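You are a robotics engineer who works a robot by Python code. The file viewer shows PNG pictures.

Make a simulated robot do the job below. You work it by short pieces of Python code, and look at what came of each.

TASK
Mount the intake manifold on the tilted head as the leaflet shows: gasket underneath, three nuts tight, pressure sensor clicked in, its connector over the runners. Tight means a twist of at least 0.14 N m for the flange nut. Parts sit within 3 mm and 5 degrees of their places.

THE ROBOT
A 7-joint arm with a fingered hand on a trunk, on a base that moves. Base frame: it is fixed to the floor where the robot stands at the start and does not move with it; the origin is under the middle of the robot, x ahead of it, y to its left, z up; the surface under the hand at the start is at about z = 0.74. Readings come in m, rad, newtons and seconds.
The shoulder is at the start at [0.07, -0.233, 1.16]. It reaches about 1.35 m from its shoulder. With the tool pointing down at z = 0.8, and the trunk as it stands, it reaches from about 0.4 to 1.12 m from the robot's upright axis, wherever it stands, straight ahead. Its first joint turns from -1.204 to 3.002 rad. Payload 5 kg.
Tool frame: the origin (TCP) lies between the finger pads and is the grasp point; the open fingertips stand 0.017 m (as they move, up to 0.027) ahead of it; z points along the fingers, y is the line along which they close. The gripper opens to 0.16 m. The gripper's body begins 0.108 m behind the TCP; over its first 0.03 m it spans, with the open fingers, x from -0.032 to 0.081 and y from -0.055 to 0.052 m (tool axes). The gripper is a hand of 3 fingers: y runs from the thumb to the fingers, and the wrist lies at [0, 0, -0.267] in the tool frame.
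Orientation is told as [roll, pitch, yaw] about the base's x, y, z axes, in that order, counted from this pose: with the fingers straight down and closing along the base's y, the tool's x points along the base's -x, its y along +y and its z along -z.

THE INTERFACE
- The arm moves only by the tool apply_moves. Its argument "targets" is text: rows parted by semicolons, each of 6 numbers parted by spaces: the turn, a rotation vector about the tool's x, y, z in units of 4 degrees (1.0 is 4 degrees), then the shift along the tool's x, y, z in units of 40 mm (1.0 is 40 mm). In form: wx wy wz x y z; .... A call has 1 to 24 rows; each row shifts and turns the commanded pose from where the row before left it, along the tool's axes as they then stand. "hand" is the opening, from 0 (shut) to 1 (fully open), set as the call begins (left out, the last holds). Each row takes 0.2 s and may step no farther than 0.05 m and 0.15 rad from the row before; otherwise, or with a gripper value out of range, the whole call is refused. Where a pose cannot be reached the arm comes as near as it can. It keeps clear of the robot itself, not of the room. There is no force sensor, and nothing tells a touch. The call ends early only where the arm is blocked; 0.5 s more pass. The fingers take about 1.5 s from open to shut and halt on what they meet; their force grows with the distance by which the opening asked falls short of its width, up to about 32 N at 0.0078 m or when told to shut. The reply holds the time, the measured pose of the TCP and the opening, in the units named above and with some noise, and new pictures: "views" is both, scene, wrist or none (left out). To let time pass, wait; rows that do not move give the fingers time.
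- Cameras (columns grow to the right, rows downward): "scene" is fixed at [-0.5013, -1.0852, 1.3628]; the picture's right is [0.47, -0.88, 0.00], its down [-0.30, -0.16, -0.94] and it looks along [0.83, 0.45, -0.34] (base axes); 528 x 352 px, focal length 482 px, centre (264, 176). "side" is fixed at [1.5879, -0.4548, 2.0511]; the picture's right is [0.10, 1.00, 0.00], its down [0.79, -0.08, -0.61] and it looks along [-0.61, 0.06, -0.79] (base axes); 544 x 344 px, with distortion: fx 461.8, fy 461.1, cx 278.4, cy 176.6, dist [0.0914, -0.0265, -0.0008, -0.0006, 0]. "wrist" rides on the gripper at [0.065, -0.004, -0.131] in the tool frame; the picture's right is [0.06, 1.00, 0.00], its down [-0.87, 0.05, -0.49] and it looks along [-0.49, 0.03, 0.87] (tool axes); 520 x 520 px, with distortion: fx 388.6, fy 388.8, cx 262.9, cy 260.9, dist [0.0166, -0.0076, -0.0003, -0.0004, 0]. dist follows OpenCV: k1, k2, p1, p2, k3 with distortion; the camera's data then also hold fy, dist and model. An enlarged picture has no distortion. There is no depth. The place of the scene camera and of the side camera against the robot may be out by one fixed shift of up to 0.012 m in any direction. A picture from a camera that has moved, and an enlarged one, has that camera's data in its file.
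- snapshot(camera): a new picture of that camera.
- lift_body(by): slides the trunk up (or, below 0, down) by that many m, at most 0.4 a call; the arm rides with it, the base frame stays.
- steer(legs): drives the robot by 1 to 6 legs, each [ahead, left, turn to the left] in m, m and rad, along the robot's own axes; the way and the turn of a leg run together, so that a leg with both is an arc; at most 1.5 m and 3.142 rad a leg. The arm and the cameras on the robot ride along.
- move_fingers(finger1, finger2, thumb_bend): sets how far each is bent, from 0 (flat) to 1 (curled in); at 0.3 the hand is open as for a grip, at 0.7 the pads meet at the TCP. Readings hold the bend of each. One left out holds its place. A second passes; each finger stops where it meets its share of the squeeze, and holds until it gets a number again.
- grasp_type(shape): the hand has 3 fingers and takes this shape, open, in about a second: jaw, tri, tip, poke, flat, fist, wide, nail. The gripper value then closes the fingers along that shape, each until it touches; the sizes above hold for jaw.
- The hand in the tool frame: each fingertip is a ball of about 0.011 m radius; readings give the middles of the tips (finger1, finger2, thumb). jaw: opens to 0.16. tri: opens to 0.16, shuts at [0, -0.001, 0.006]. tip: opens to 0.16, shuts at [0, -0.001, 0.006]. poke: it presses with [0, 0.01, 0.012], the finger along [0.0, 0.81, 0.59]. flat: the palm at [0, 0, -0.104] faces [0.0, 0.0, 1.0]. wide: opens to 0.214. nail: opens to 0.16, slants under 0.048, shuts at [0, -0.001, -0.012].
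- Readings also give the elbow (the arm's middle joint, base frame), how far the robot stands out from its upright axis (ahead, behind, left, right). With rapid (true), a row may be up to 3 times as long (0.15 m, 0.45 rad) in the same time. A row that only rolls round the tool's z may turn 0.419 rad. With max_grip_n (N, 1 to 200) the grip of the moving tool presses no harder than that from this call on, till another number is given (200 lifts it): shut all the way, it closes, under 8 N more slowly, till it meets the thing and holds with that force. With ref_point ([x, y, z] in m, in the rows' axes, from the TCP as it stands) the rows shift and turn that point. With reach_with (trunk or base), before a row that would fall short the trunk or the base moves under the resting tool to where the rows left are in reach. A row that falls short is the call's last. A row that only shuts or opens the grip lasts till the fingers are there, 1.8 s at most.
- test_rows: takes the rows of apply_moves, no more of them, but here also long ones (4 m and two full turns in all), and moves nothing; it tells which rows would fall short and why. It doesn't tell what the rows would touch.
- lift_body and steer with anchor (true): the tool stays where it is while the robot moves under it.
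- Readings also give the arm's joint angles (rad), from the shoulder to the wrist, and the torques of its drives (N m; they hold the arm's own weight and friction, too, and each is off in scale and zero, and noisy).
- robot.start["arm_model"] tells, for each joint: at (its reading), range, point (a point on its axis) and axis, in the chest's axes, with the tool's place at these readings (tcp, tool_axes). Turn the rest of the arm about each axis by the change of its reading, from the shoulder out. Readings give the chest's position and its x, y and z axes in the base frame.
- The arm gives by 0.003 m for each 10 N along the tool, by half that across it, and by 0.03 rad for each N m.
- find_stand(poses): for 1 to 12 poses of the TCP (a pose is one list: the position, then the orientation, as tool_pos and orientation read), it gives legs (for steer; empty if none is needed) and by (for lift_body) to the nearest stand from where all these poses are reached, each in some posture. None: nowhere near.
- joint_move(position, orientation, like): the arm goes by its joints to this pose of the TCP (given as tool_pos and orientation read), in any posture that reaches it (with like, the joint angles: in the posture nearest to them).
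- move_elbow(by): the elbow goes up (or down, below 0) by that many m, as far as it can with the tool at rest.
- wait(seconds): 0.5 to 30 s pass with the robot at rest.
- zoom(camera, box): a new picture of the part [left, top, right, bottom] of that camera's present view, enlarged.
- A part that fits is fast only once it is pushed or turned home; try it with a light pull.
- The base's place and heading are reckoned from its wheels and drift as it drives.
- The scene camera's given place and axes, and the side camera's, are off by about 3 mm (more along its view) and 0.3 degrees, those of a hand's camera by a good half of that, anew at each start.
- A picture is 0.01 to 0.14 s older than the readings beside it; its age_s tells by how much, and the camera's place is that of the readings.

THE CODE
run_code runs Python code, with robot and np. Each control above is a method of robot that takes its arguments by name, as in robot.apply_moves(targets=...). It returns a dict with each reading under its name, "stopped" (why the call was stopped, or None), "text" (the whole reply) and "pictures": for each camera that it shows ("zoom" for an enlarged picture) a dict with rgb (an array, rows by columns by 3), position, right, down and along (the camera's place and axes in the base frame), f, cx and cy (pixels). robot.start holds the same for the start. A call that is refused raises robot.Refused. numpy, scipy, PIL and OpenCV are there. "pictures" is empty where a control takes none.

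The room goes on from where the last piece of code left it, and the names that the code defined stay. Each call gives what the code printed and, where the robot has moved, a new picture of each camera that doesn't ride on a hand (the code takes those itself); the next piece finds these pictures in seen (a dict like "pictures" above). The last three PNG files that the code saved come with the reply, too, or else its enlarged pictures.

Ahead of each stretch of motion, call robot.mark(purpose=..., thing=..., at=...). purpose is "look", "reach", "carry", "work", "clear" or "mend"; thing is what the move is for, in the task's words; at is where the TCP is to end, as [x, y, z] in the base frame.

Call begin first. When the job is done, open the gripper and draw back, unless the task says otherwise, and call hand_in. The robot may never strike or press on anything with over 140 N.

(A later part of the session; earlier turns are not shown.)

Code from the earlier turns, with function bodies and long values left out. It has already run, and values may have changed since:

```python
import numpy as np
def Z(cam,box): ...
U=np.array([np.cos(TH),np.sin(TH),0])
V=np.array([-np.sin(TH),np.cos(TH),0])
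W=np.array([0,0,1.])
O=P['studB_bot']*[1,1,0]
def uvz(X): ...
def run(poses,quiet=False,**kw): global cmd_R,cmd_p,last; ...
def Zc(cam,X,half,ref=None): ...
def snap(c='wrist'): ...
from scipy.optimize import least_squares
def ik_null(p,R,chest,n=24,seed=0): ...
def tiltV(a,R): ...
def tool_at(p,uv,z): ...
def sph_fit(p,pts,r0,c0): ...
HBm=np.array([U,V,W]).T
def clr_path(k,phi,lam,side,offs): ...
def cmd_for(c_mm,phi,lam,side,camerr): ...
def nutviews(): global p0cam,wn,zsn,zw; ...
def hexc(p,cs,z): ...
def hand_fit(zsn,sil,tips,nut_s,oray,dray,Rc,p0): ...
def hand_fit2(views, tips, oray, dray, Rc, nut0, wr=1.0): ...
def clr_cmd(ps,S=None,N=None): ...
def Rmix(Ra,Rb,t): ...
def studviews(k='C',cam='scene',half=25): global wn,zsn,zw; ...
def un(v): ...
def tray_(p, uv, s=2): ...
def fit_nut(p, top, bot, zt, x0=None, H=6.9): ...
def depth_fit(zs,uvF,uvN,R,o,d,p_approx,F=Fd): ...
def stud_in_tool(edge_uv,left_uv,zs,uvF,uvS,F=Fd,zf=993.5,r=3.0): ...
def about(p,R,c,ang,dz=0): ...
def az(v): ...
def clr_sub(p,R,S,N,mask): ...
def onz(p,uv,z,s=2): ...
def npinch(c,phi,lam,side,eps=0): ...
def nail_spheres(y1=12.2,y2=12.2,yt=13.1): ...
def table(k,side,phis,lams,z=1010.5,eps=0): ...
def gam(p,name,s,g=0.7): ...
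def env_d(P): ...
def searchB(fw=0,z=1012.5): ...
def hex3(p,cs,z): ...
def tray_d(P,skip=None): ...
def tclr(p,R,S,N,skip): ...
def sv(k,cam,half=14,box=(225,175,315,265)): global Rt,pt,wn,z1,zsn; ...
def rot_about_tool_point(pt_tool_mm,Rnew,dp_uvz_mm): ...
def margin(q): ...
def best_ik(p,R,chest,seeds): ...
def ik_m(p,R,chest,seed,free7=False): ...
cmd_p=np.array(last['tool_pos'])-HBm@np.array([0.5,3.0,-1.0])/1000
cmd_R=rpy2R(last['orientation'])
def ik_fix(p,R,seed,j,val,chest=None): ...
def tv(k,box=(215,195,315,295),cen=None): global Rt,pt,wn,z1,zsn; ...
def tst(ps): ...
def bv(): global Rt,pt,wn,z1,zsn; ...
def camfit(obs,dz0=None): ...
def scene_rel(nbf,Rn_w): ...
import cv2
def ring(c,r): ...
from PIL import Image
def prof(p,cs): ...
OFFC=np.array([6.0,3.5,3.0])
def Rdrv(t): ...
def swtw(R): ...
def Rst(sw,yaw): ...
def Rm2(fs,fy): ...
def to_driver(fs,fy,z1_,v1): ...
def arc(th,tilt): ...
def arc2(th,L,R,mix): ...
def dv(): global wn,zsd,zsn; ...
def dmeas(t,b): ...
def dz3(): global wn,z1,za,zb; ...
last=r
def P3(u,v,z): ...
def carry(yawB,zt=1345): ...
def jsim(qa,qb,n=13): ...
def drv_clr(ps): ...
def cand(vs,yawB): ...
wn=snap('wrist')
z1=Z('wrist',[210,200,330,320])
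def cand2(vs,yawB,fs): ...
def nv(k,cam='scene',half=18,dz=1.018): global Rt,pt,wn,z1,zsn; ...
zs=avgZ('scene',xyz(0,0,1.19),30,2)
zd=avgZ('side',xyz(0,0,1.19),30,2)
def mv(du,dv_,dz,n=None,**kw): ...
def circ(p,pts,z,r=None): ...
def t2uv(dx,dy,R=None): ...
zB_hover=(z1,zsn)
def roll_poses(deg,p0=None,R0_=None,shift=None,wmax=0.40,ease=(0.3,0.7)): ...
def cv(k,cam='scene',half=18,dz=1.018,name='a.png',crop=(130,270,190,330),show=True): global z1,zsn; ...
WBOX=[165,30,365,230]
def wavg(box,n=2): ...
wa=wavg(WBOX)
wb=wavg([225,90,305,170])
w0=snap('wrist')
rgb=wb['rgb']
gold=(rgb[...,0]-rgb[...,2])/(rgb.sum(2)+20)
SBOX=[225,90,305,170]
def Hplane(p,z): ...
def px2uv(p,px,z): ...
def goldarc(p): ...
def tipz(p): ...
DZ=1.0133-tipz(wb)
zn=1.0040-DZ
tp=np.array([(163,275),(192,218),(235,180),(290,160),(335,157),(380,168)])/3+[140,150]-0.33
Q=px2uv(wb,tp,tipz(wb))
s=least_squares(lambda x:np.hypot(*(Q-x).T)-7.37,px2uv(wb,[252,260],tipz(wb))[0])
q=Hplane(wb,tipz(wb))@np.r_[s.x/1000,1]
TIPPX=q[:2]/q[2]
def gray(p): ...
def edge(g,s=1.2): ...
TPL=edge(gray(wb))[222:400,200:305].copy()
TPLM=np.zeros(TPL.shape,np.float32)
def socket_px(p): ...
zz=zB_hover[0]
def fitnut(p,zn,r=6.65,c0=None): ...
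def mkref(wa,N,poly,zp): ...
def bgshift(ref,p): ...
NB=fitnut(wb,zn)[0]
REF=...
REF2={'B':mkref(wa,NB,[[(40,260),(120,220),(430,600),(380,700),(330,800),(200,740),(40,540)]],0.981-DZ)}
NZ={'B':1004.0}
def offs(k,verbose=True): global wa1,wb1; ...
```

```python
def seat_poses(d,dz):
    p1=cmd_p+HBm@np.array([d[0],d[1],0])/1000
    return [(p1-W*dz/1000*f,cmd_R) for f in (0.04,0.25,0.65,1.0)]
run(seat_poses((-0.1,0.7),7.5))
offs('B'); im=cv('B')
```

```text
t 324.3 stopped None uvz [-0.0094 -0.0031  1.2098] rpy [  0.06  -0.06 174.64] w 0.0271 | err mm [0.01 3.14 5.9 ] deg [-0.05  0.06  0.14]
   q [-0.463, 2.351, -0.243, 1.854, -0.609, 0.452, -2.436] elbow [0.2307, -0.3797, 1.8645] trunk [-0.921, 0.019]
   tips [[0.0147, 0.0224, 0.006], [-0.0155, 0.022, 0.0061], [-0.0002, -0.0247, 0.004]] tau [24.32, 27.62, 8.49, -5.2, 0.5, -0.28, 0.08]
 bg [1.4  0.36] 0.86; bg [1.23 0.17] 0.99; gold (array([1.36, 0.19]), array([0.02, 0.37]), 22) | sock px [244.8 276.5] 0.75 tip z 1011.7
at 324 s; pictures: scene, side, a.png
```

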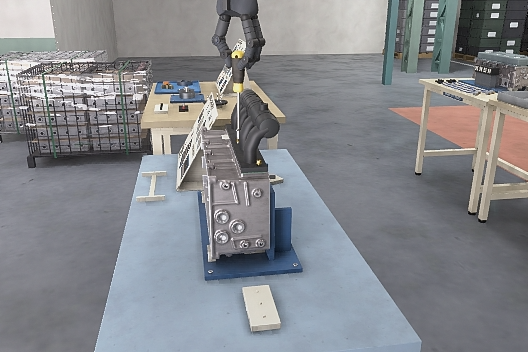

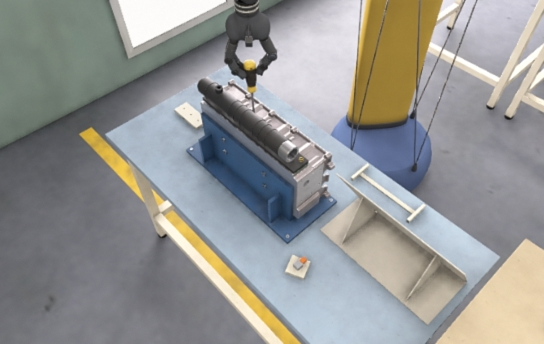

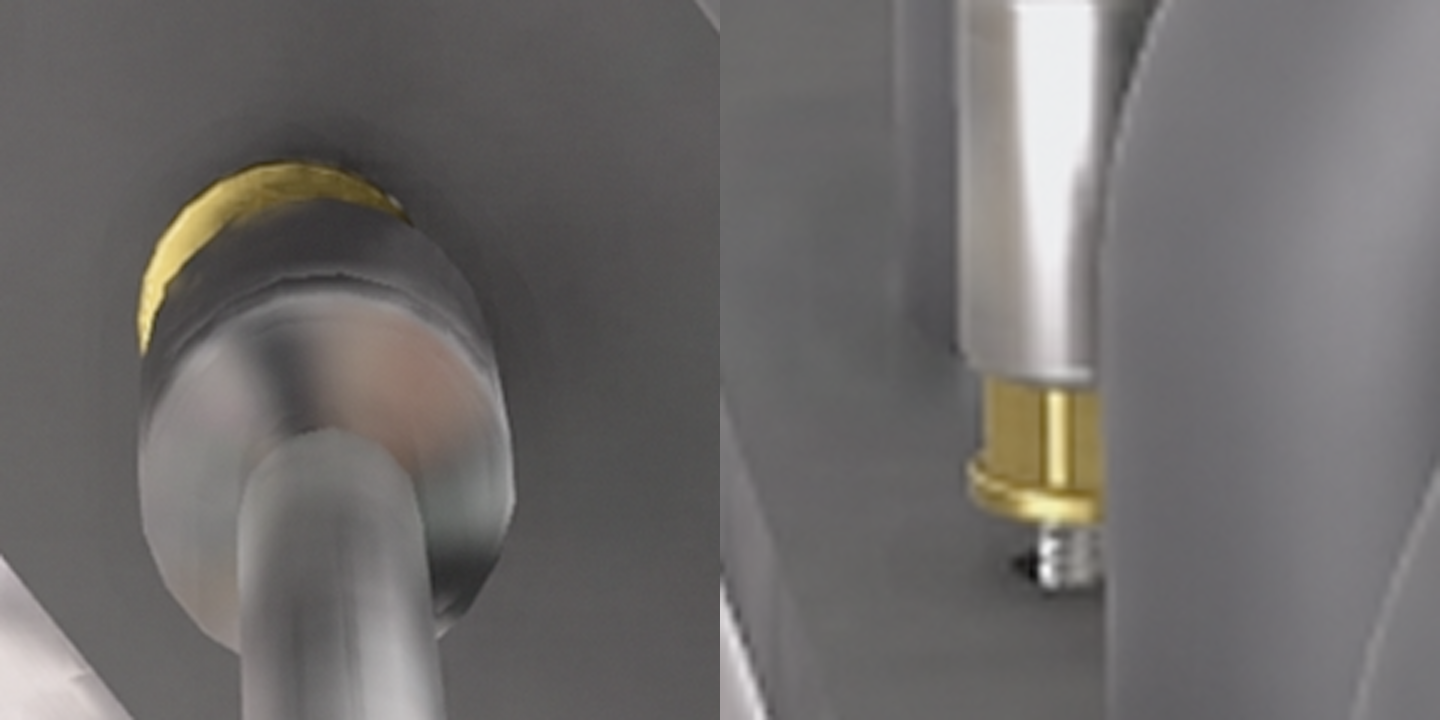

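```python
robot.mark(purpose='mend',thing='middle flange nut',at=[float(x) for x in cmd_p+W*0.0075])
p1=cmd_p+HBm@np.array([0.7,0.8,0])/1000
run([(cmd_p+W*0.004,cmd_R),(p1+W*0.009,cmd_R),(p1+W*0.0105,cmd_R),(p1+W*0.009,cmd_R),(p1+W*0.0075,cmd_R)])
offs('B'); im=cv('B')
```

```text
t 325.6 stopped None uvz [-0.0084 -0.0036  1.2125] rpy [ -0.06  -0.17 174.64] w 0.027 | err mm [0.3  1.83 1.1 ] deg [0.07 0.17 0.14]
   q [-0.456, 2.354, -0.246, 1.857, -0.611, 0.456, -2.435] elbow [0.2335, -0.38, 1.867] trunk [-0.921, 0.019]
   tips [[0.0147, 0.0224, 0.006], [-0.0155, 0.022, 0.0061], [-0.0002, -0.0247, 0.004]] tau [32.14, 31.91, 9.61, -7.14, 0.3, -0.53, 0.21]
 bg [ 0.8  -1.01] 0.91; bg [ 0.71 -1.  ] 0.98; gold (array([ 0.83, -0.96]), array([0.04, 0.38]), 22) | sock px [239.7 272. ] 0.79 tip z 1013.2
at 326 s; pictures: scene, side, a.png
```

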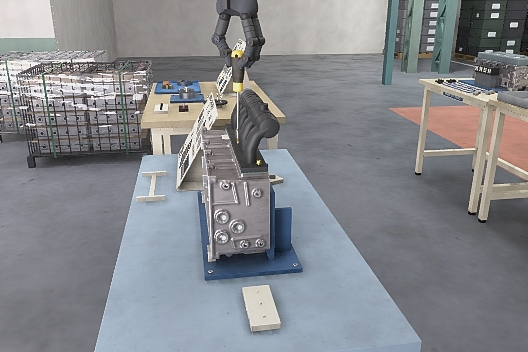

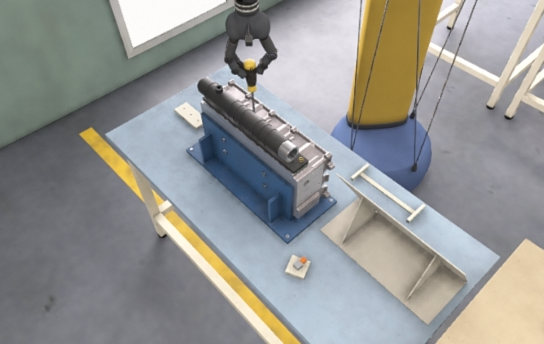

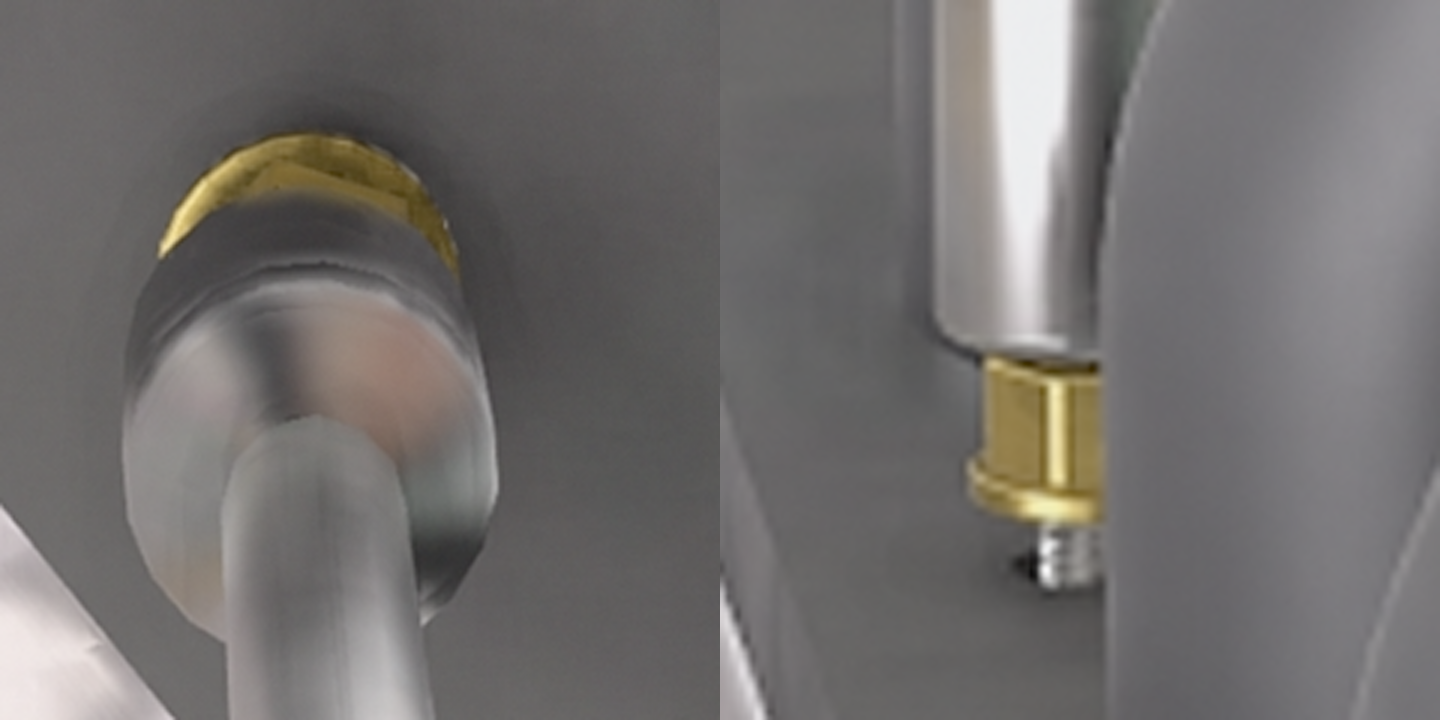

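```python
def meas_off(k):
    o,g=offs(k); return np.mean(o,0) if len(o) else g
mv(0.7,-0.8,-0.5,n=2,quiet=True); d=meas_off('B'); print(d)
if np.linalg.norm(d)<0.5:
    mv(0,0,-3.5,n=2); d=meas_off('B')
im=cv('B')
```

```text
bg [-0.21 -0.07] 0.87; bg [-0.26 -0.04] 0.99; gold (array([-0.17, -0.14]), array([0.03, 0.24]), 12) | sock px [240.3 270.9] 0.76 tip z 1012.7
[-0.2319 -0.0523]
t 327.0 stopped None uvz [-0.0083 -0.0037  1.207 ] rpy [  0.06  -0.17 174.64] w 0.0269 | err mm [-0.24  2.51 -0.4 ] deg [-0.04  0.18  0.14]
   q [-0.464, 2.351, -0.241, 1.855, -0.609, 0.45, -2.435] elbow [0.2379, -0.3785, 1.8608] trunk [-0.921, 0.019]
   tips [[0.0147, 0.0224, 0.006], [-0.0155, 0.022, 0.0061], [-0.0002, -0.0247, 0.004]] tau [32.04, 32.76, 9.52, -8.1, 0.3, -0.31, -0.02]
 bg [-0.28 -0.11] 0.87; bg [-0.27  0.2 ] 0.97; gold None | sock px [241.7 267.9] 0.76 tip z 1009.4
at 327 s; pictures: scene, side, a.png
```

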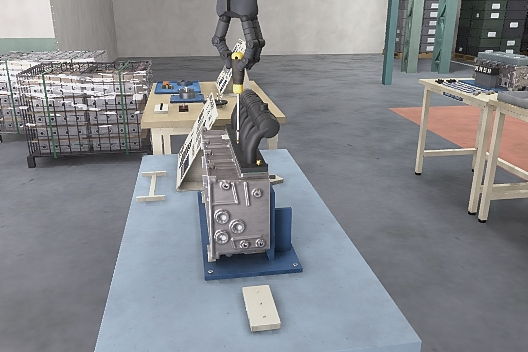

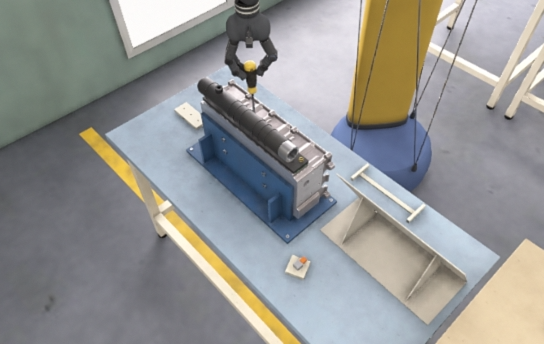

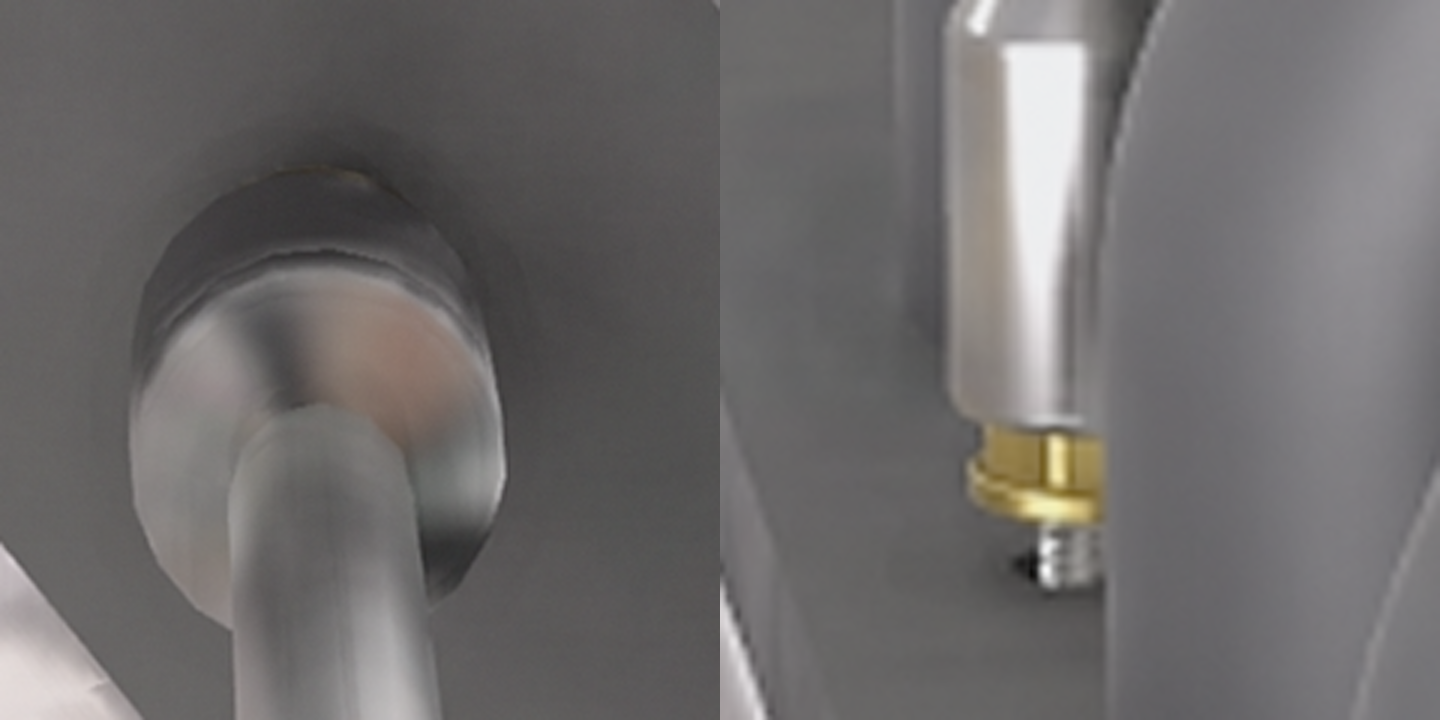

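```python
sh=cmd_R@np.array([1.3,-1.8,0])/1000
p1=cmd_p+sh-W*0.0033
ps=[(cmd_p+sh*0.3-W*0.002,cmd_R)]+roll_poses(315,p0=p1)
robot.mark(purpose='work',thing='middle flange nut',at=[float(x) for x in p1])
t=tst(ps); print(t); assert t.startswith('every')
run(ps)
def dv2(name='a.png'):
    global wn,zs,zd
    wn=snap('wrist'); c_=cmd_p+HBm@OFFC/1000-W*0.09
    zs=Zc('scene',c_,52); zd=Zc('side',c_,46)
    a=wn['rgb'][100:380,130:410]; a=cv2.resize(a,(700,700),interpolation=cv2.INTER_CUBIC)
    b=cv2.resize(zs['rgb'][:,194:334],(280,700),interpolation=cv2.INTER_CUBIC); c=cv2.resize(zd['rgb'][:,202:342],(280,700),interpolation=cv2.INTER_CUBIC)
    gam({'rgb':np.concatenate([a,b,c],1)},name,1,0.8)
im=cv('B'); dv2('b.png')
```

```text
every row is in reach
t 331.0 stopped None uvz [-0.0054 -0.0026  1.2032] rpy [  -0.11   -0.17 -140.2 ] w 0.0266 | err mm [ 0.43  3.17 -0.9 ] deg [-0.02  0.21  0.3 ]
   q [-0.527, 1.915, 0.302, 1.794, -1.265, 0.227, 2.841] elbow [0.1596, -0.5005, 1.6874] trunk [-0.921, 0.019]
   tips [[0.0147, 0.0224, 0.006], [-0.0155, 0.022, 0.0061], [-0.0002, -0.0247, 0.004]] tau [27.86, 36.74, 19.49, -2.71, 0.17, 0.1, 0.18]
at 331 s; pictures: scene, side, a.png, b.png
```

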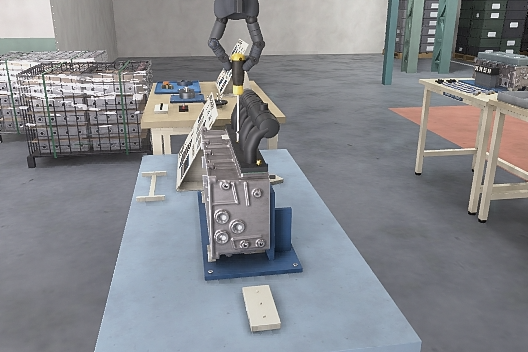

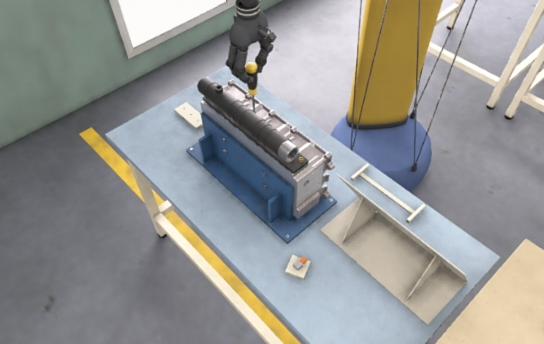

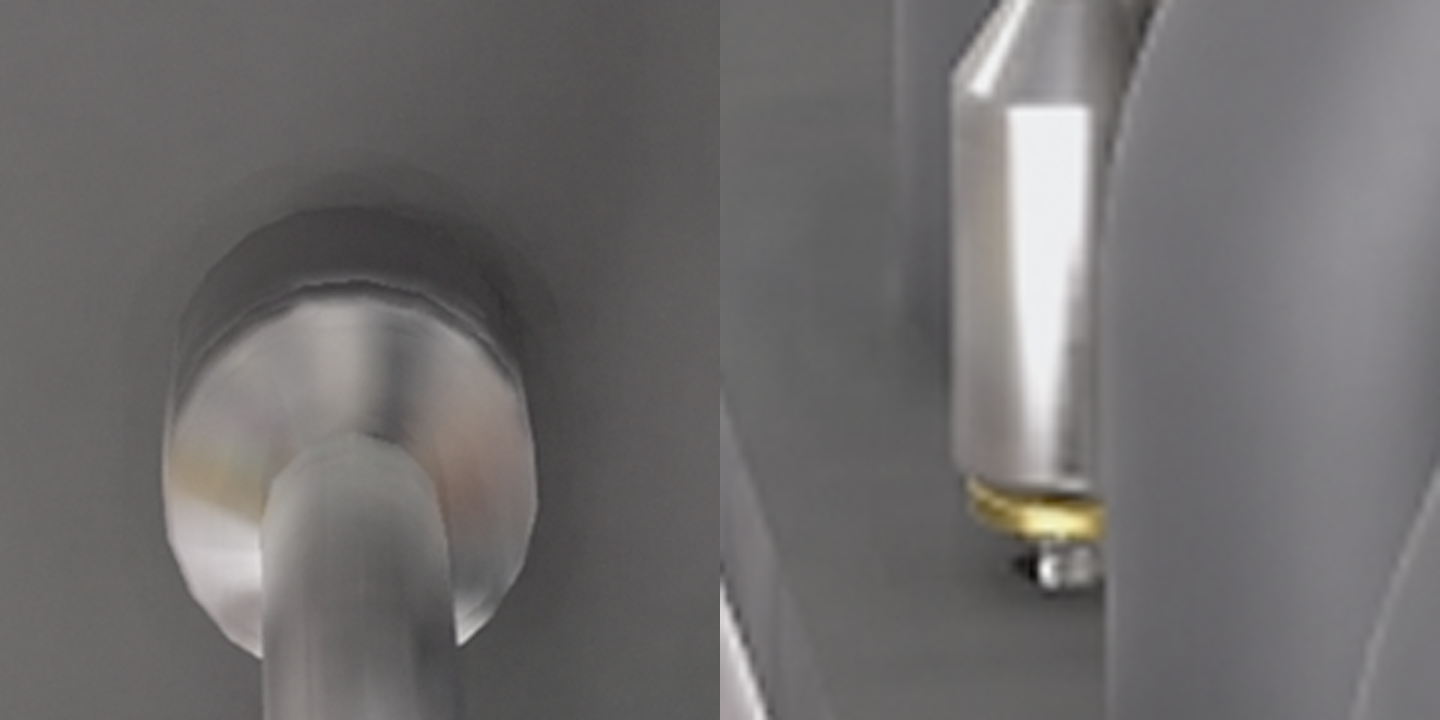

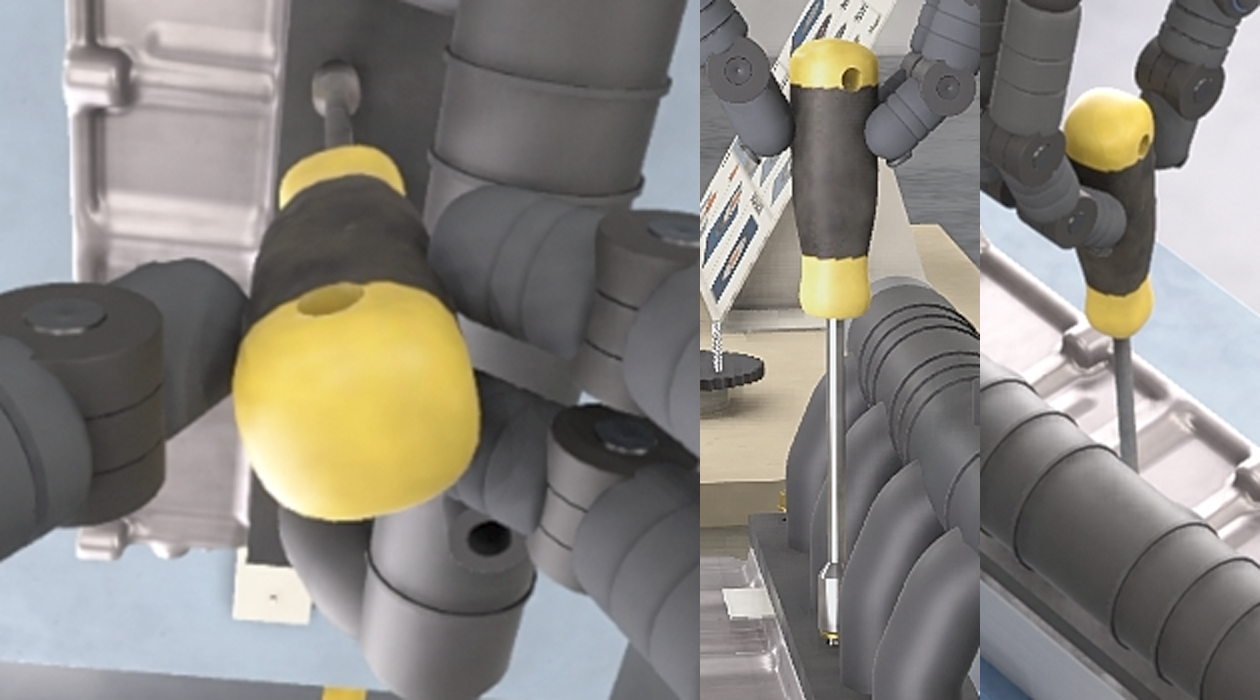

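```python
run([(cmd_p-W*0.0008,cmd_R)],hand=0.042/0.16)
im=cv('B'); dv2('b.png')
```

```text
t 332.1 stopped None uvz [-0.0052 -0.0019  1.2021] rpy [  -0.11   -0.29 -140.15] w 0.0423 | err mm [ 0.7   3.85 -1.2 ] deg [-0.09  0.29  0.35]
   q [-0.527, 1.915, 0.302, 1.798, -1.264, 0.227, 2.841] elbow [0.1596, -0.5005, 1.6874] trunk [-0.921, 0.019]
   tips [[0.0148, 0.0304, 0.0055], [-0.0152, 0.0312, 0.0056], [0.0003, -0.033, 0.0042]] tau [27.06, 37.12, 17.47, -3.52, 0.24, -0.24, 0.06]
at 332 s; pictures: scene, side, a.png, b.png
```

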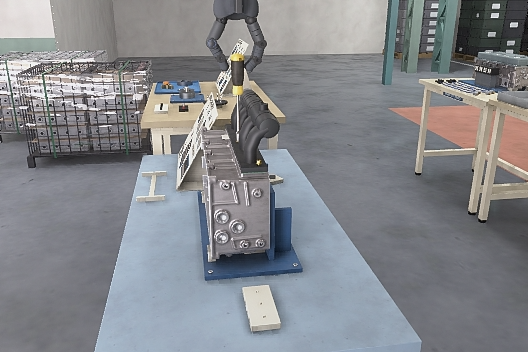

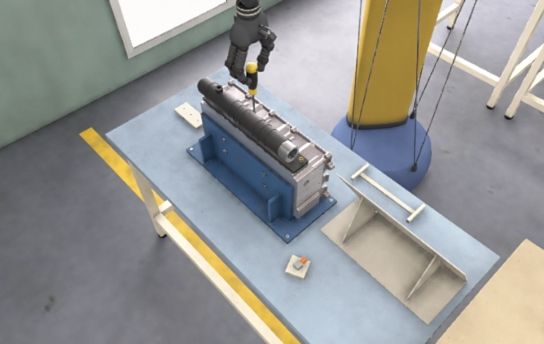

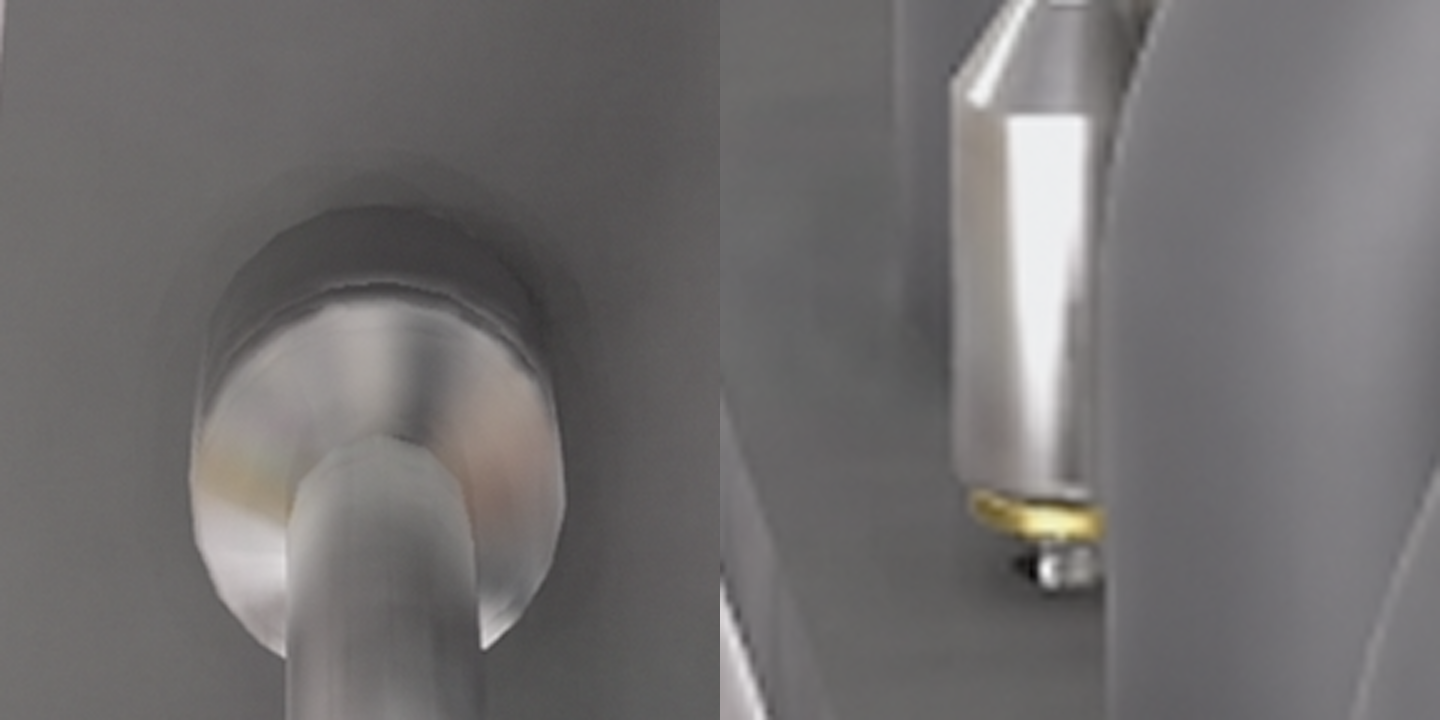

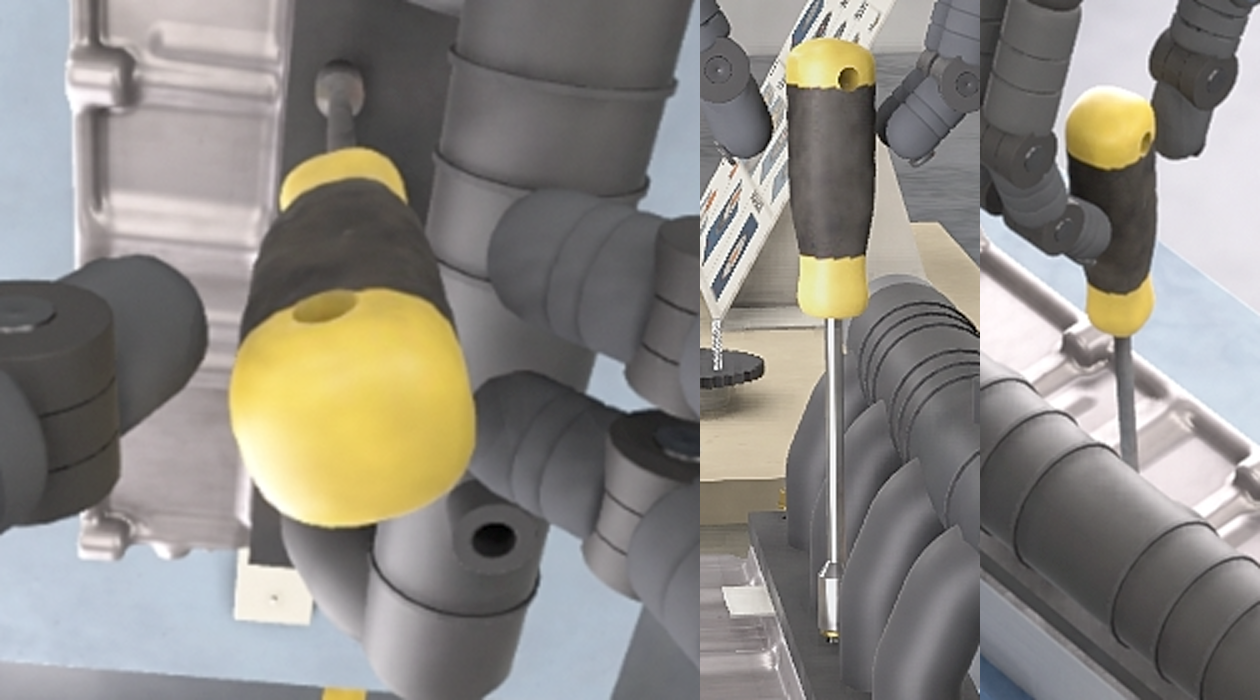

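```python
ps=roll_poses(-337.5)
t=tst(ps); print(t); assert t.startswith('every')
run(ps,hand=0.049/0.16)
im=cv('B'); dv2('b.png')
```

```text
every row is in reach
t 336.6 stopped None uvz [-0.0077 -0.0035  1.2028] rpy [   0.06   -0.23 -162.89] w 0.0499 | err mm [-1.87  2.29 -0.5 ] deg [-0.12  0.2   0.11]
   q [-0.503, 2.435, -0.314, 1.862, -0.463, 0.468, -2.766] elbow [0.2649, -0.3509, 1.8802] trunk [-0.921, 0.019]
   tips [[0.0145, 0.0355, 0.0059], [-0.0152, 0.0359, 0.0066], [-0.0002, -0.0361, 0.0055]] tau [31.49, 31.15, 9.05, -9.15, 0.17, -0.32, 0.18]
at 337 s; pictures: scene, side, a.png, b.png
```

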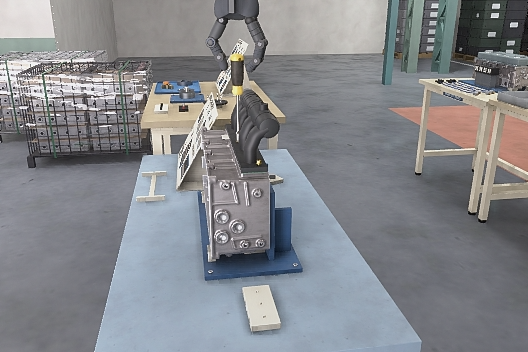

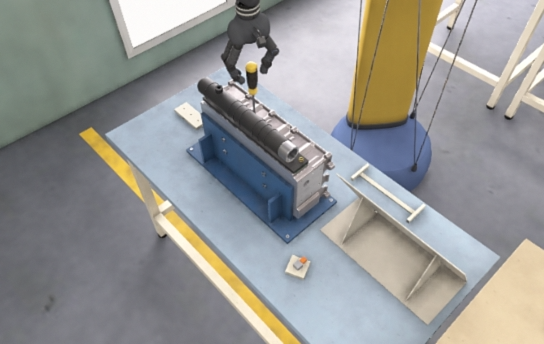

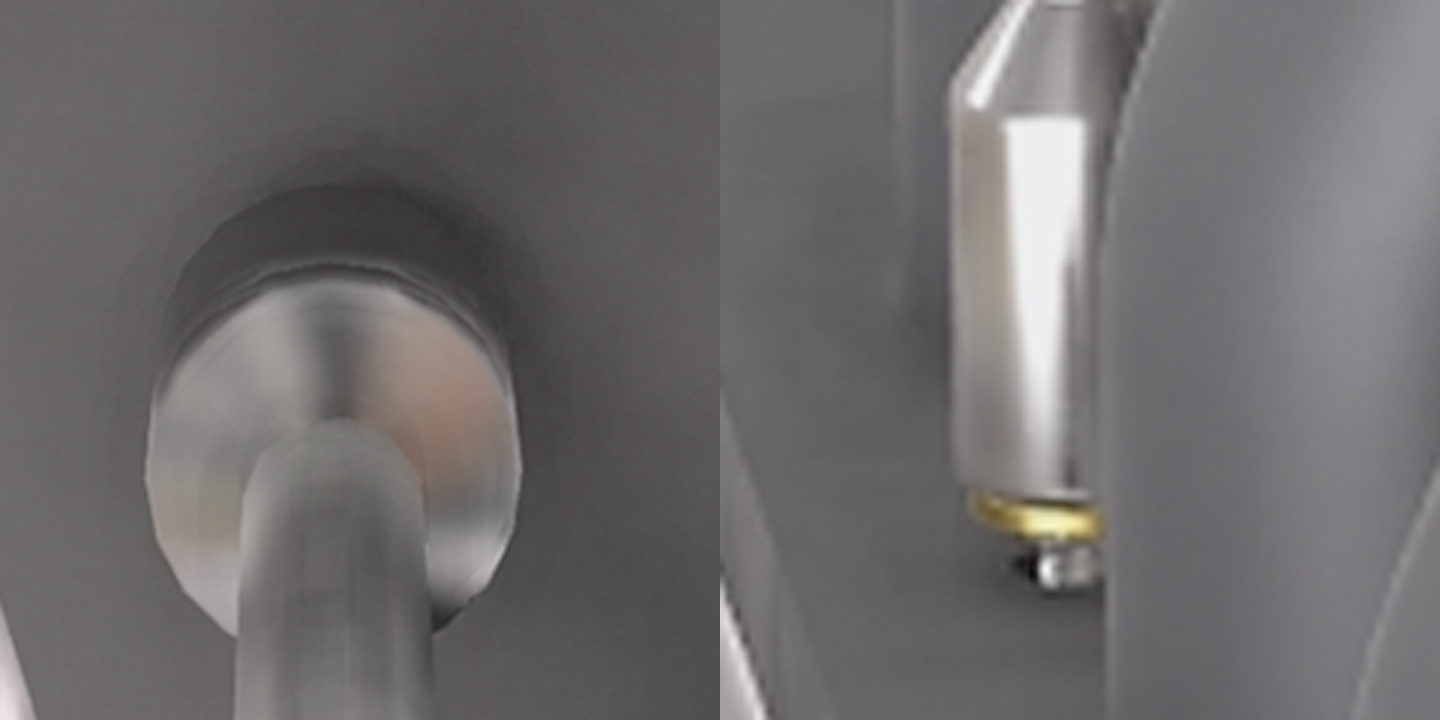

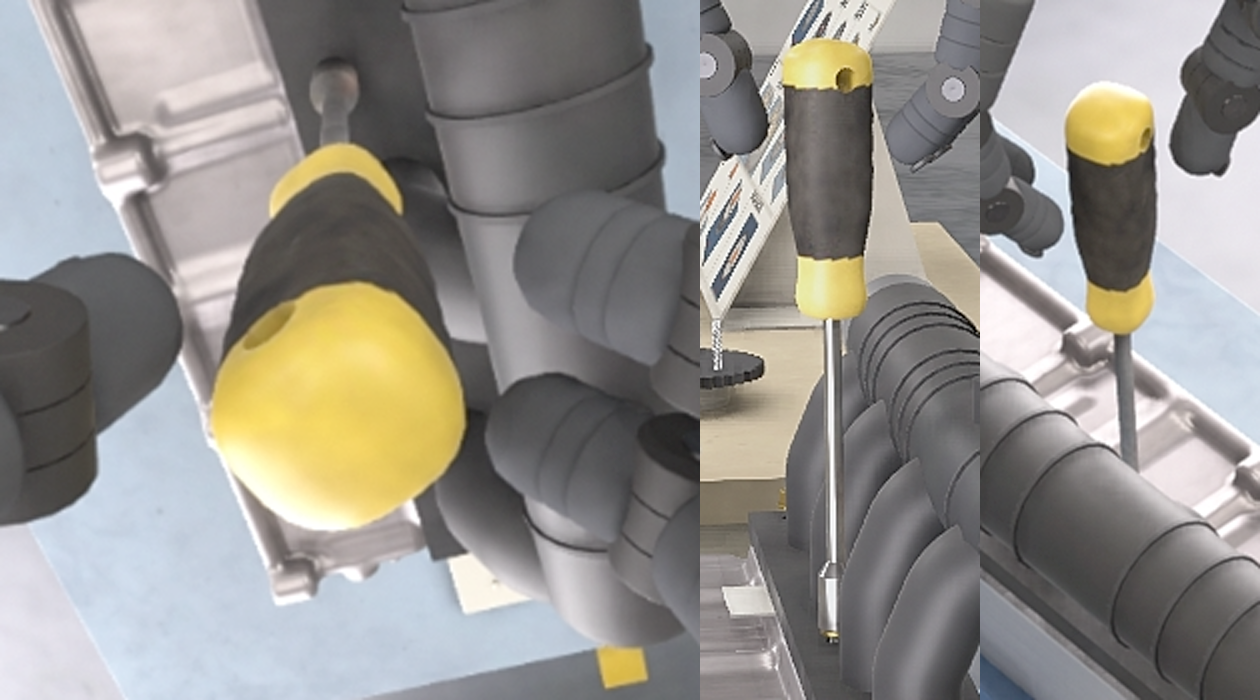

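```python
def cap(p=None):
    """centre (tool x,y mm) of the yellow butt cap, and hang-hole angle if seen"""
    p=p or snap('wrist'); rgb=p['rgb'].astype(np.float32); g=(rgb[...,0]-rgb[...,2])/(rgb.sum(2)+20)
    m=(g>0.09).astype(np.uint8); m[:200]=0; m[:,:170]=0; m[:,370:]=0; m[350:]=0
    n,lab,st,ce=cv2.connectedComponentsWithStats(m); i=1+np.argmax(st[1:,4])
    hull=cv2.convexHull(np.argwhere(lab==i)[:,::-1].astype(np.int32)); M=cv2.moments(hull); c=np.array([M['m10'],M['m01']])/M['m00']
    return np.round([-(c[1]-262)/2.85,(c[0]-271.5)/3.2],1),int(M['m00'])
def stroke(deg,close=True,dz=0.0,**kw):
    ps=([(cmd_p,cmd_R)] if close else [])+roll_poses(deg,shift=-W*dz/1000)
    t=tst(ps); assert t.startswith('every'),t
    run(ps,hand=0,max_grip_n=10,quiet=True,**kw); r=last
    print('stroke t',r['clock'],r['stopped'],'yaw',round(np.degrees(r['orientation'][2]),1),'w',r['width'],'err',np.round((uvz(np.array(r['tool_pos']))-uvz(cmd_p))*1e3,1),'q',r['joint angles'],'tau7',r['joint torques'][6],'cap',cap())
def back(deg,dz=0.9):
    ps=[(cmd_p,cmd_R)]+roll_poses(-deg,shift=-W*dz/1000)
    t=tst(ps); assert t.startswith('every'),t
    run(ps,hand=0.049/0.16,quiet=True); r=last
    print('back t',r['clock'],r['stopped'],'yaw',round(np.degrees(r['orientation'][2]),1),'err',np.round((uvz(np.array(r['tool_pos']))-uvz(cmd_p))*1e3,1),'q',r['joint angles'],'cap',cap())
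def both(k,cam='scene',name='a.png',**kw):
    im=cv(k,cam,show=False,**kw); global wn
    wn=snap('wrist'); a=cv2.resize(wn['rgb'][100:380,130:410],(720,720),interpolation=cv2.INTER_CUBIC)
    im=np.concatenate([a,im[:,720:]],1); im=cv2.resize(im.astype(np.float32),(1080,540),interpolation=cv2.INTER_AREA); gam({'rgb':np.clip(im,0,255)},name,1,0.75); return im
print(cap())
stroke(337.5)
im=both('B')
```

```text
(array([ 0.8, -1.5]), 7486)
stroke t 342.4 None yaw -140.5 w 0.0242 err [1.  3.3 0.9] q [-0.538, 1.904, 0.326, 1.798, -1.281, 0.213, 2.847] tau7 0.26 cap (array([1.1, 0.4]), 7943)
at 342 s; pictures: scene, side, a.png
```

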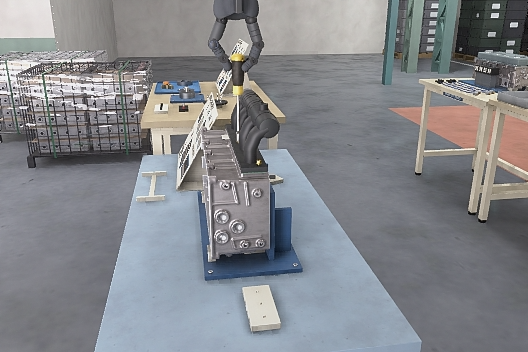

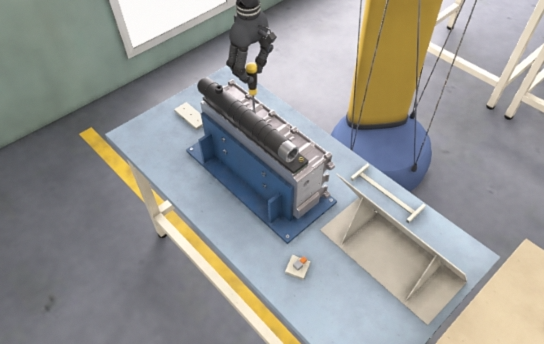

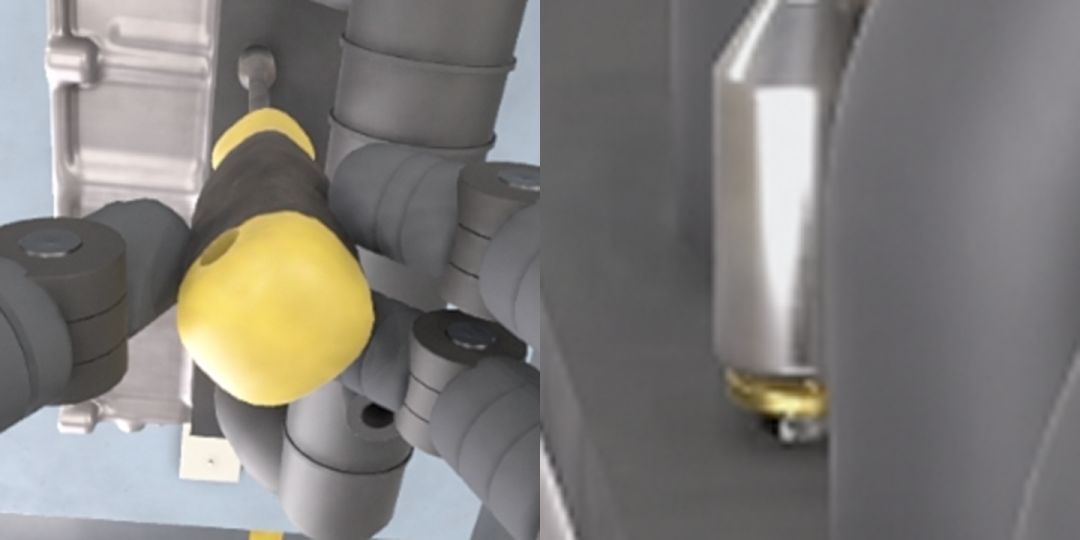

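```python
ims=[]
for i in range(2):
    back(337.5,dz=0.95)
    c_,a_=cap()
    if np.linalg.norm(c_)>5 or not 6500<a_<9000: print('handle off'); break
    stroke(337.5)
    ims.append(both('B'))
gam({'rgb':np.clip(np.concatenate(ims,0),0,255)},'a.png',1,0.75)
```

```text
back t 348.0 None yaw -163.1 err [-0.9  3.1  0.7] q [-0.49, 2.41, -0.298, 1.861, -0.496, 0.461, -2.78] cap (array([ 2., -2.]), 7409)
stroke t 353.2 None yaw -140.3 w 0.023 err [-0.6  2.6 -0.9] q [-0.524, 1.913, 0.298, 1.796, -1.262, 0.227, 2.841] tau7 0.08 cap (array([2.5, 0.3]), 7883)
back t 358.4 None yaw -162.7 err [0.3 5.  0.4] q [-0.497, 2.419, -0.3, 1.864, -0.483, 0.461, -2.777] cap (array([-0.1, -0.5]), 7322)
stroke t 363.4 None yaw -140.6 w 0.022 err [-1.3  1.   0.3] q [-0.52, 1.911, 0.295, 1.799, -1.265, 0.22, 2.848] tau7 0.11 cap (array([0.1, 0.1]), 7620)
at 363 s; pictures: scene, side, a.png
```

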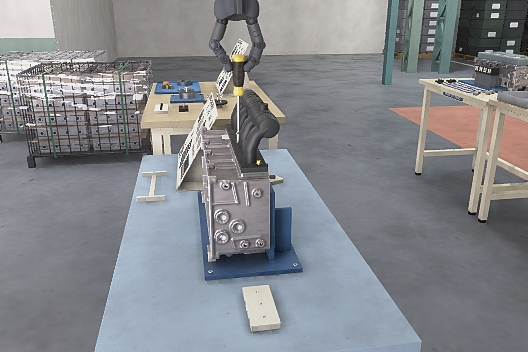

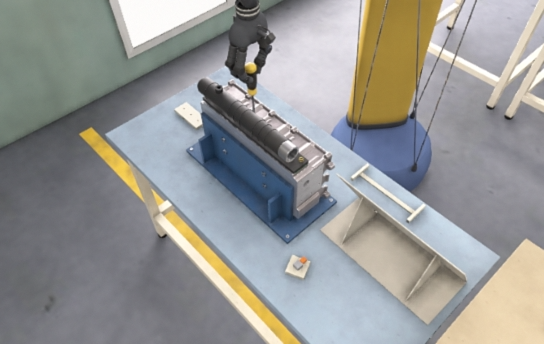

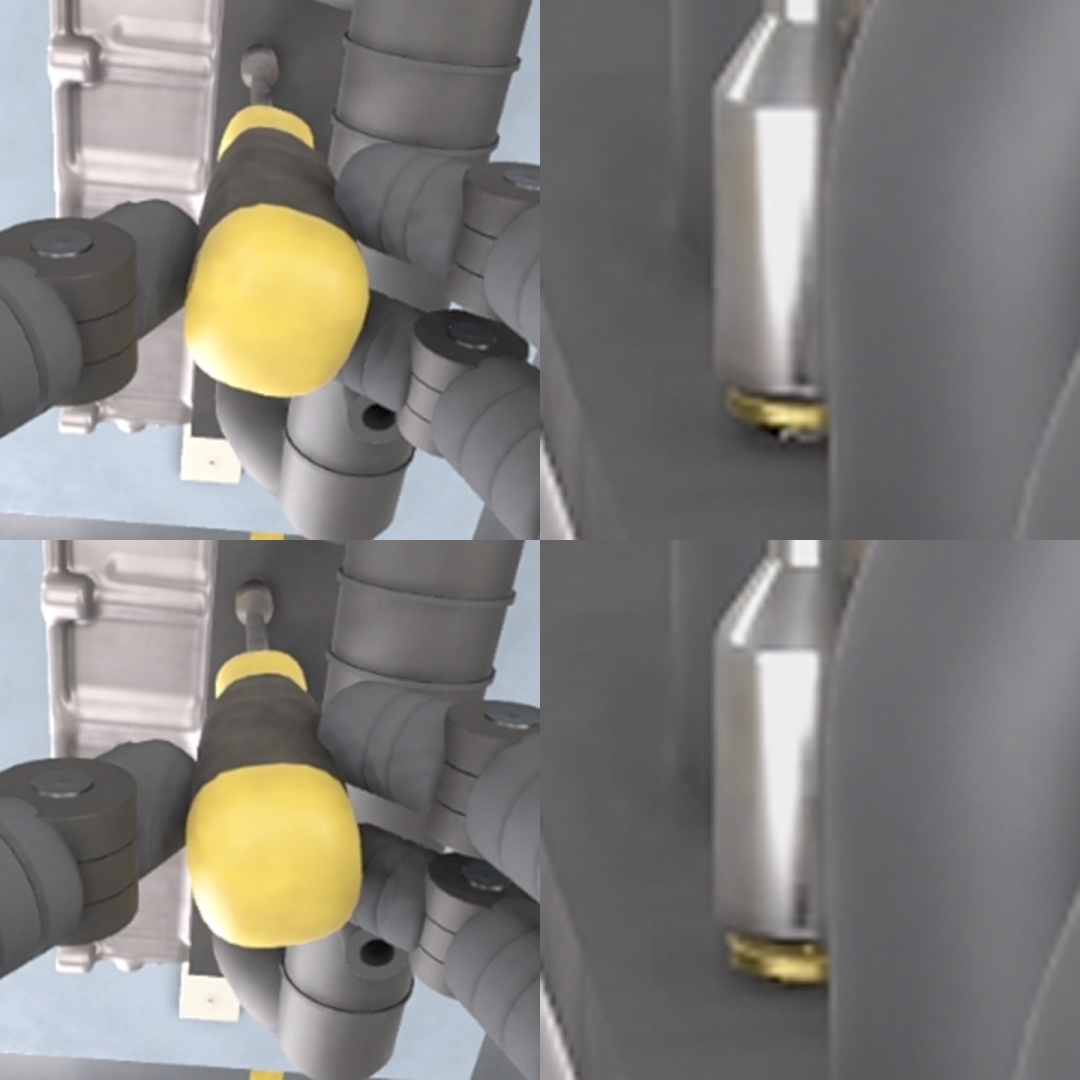

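```python
def capang():
    p=Z('wrist',[205,195,335,325]); rgb=p['rgb'].astype(np.float32); g=cv2.GaussianBlur((rgb[...,0]-rgb[...,2])/(rgb.sum(2)+20),(0,0),1)
    m=((g>0.085)|((rgb[...,0]>235)&(g>0.02))).astype(np.uint8); m=cv2.morphologyEx(m,cv2.MORPH_OPEN,np.ones((5,5),np.uint8))
    n,lab,st,ce=cv2.connectedComponentsWithStats(m); i=lab[270,265] if lab[270,265]>0 else 1+np.argmax(st[1:,4])
    hull=cv2.convexHull(np.argwhere(lab==i)[:,::-1].astype(np.int32)); mm=np.zeros_like(m); cv2.fillConvexPoly(mm,hull,1)
    P=np.argwhere(mm)[:,::-1].astype(float); P-=P.mean(0); C_=np.cov(P.T); w_,v_=np.linalg.eigh(C_); P=P@v_@np.diag(w_**-0.5)@v_.T
    zc=P[:,0]+1j*P[:,1]; m4=np.mean(zc**4)
    return round(float((-np.degrees(np.angle(-m4))/4+3.4)%90),1),round(float(abs(m4)),3)
def tau7(n=12):
    v=[robot.snapshot(camera='wrist').get('joint torques') for _ in range(n)]
    return None if v[0] is None else (np.round(np.mean(v,0),2),np.round(np.std(v,0)[6],2))
print('before',capang(),tau7())
back(337.5,dz=0.95); print(capang())
c_,a_=cap(); assert np.linalg.norm(c_)<5
stroke(180); print(capang())
im=both('B')
```

```text
before (10.8, 0.667) None
back t 368.3 None yaw -163.0 err [-1.3  3.2  0.5] q [-0.501, 2.421, -0.305, 1.861, -0.476, 0.461, -2.772] cap (array([ 1.5, -2.7]), 7517)
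(30.8, 0.376)
stroke t 372.5 None yaw 17.1 w 0.0226 err [ 1.5  4.5 -0.7] q [-0.454, 2.051, 0.075, 1.82, -1.056, 0.307, 0.157] tau7 0.19 cap (array([1.5, 1.9]), 8100)
(29.6, 0.602)
at 373 s; pictures: scene, side, a.png
```

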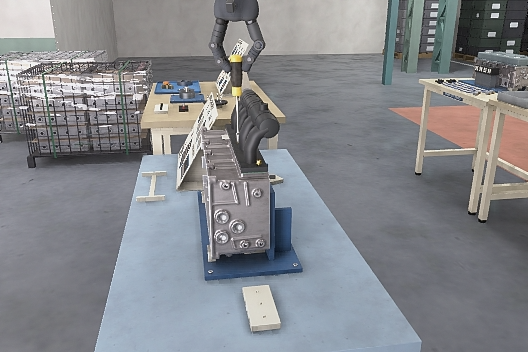

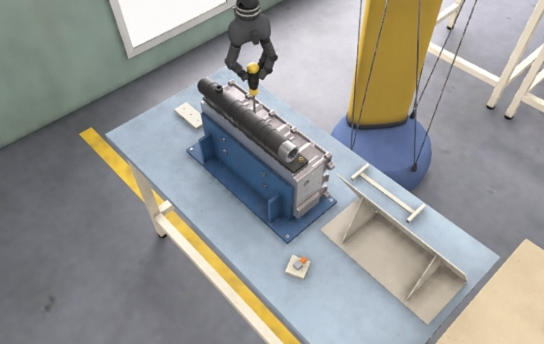

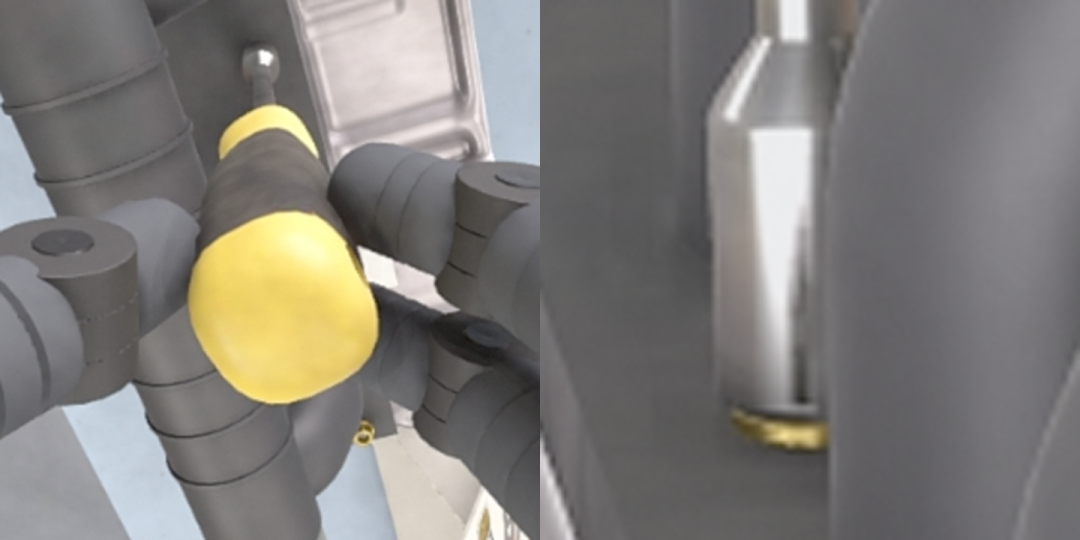

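```python
a0=capang()[0]
stroke(75,close=False); print(a0,capang())
im=both('B')
```

```text
stroke t 374.2 None yaw -57.5 w 0.0181 err [1.1 2.8 1. ] q [-0.49, 1.955, 0.215, 1.805, -1.192, 0.251, 1.417] tau7 0.25 cap (array([2.6, 2.2]), 7811)
29.5 (32.1, 0.629)
at 374 s; pictures: scene, side, a.png
```

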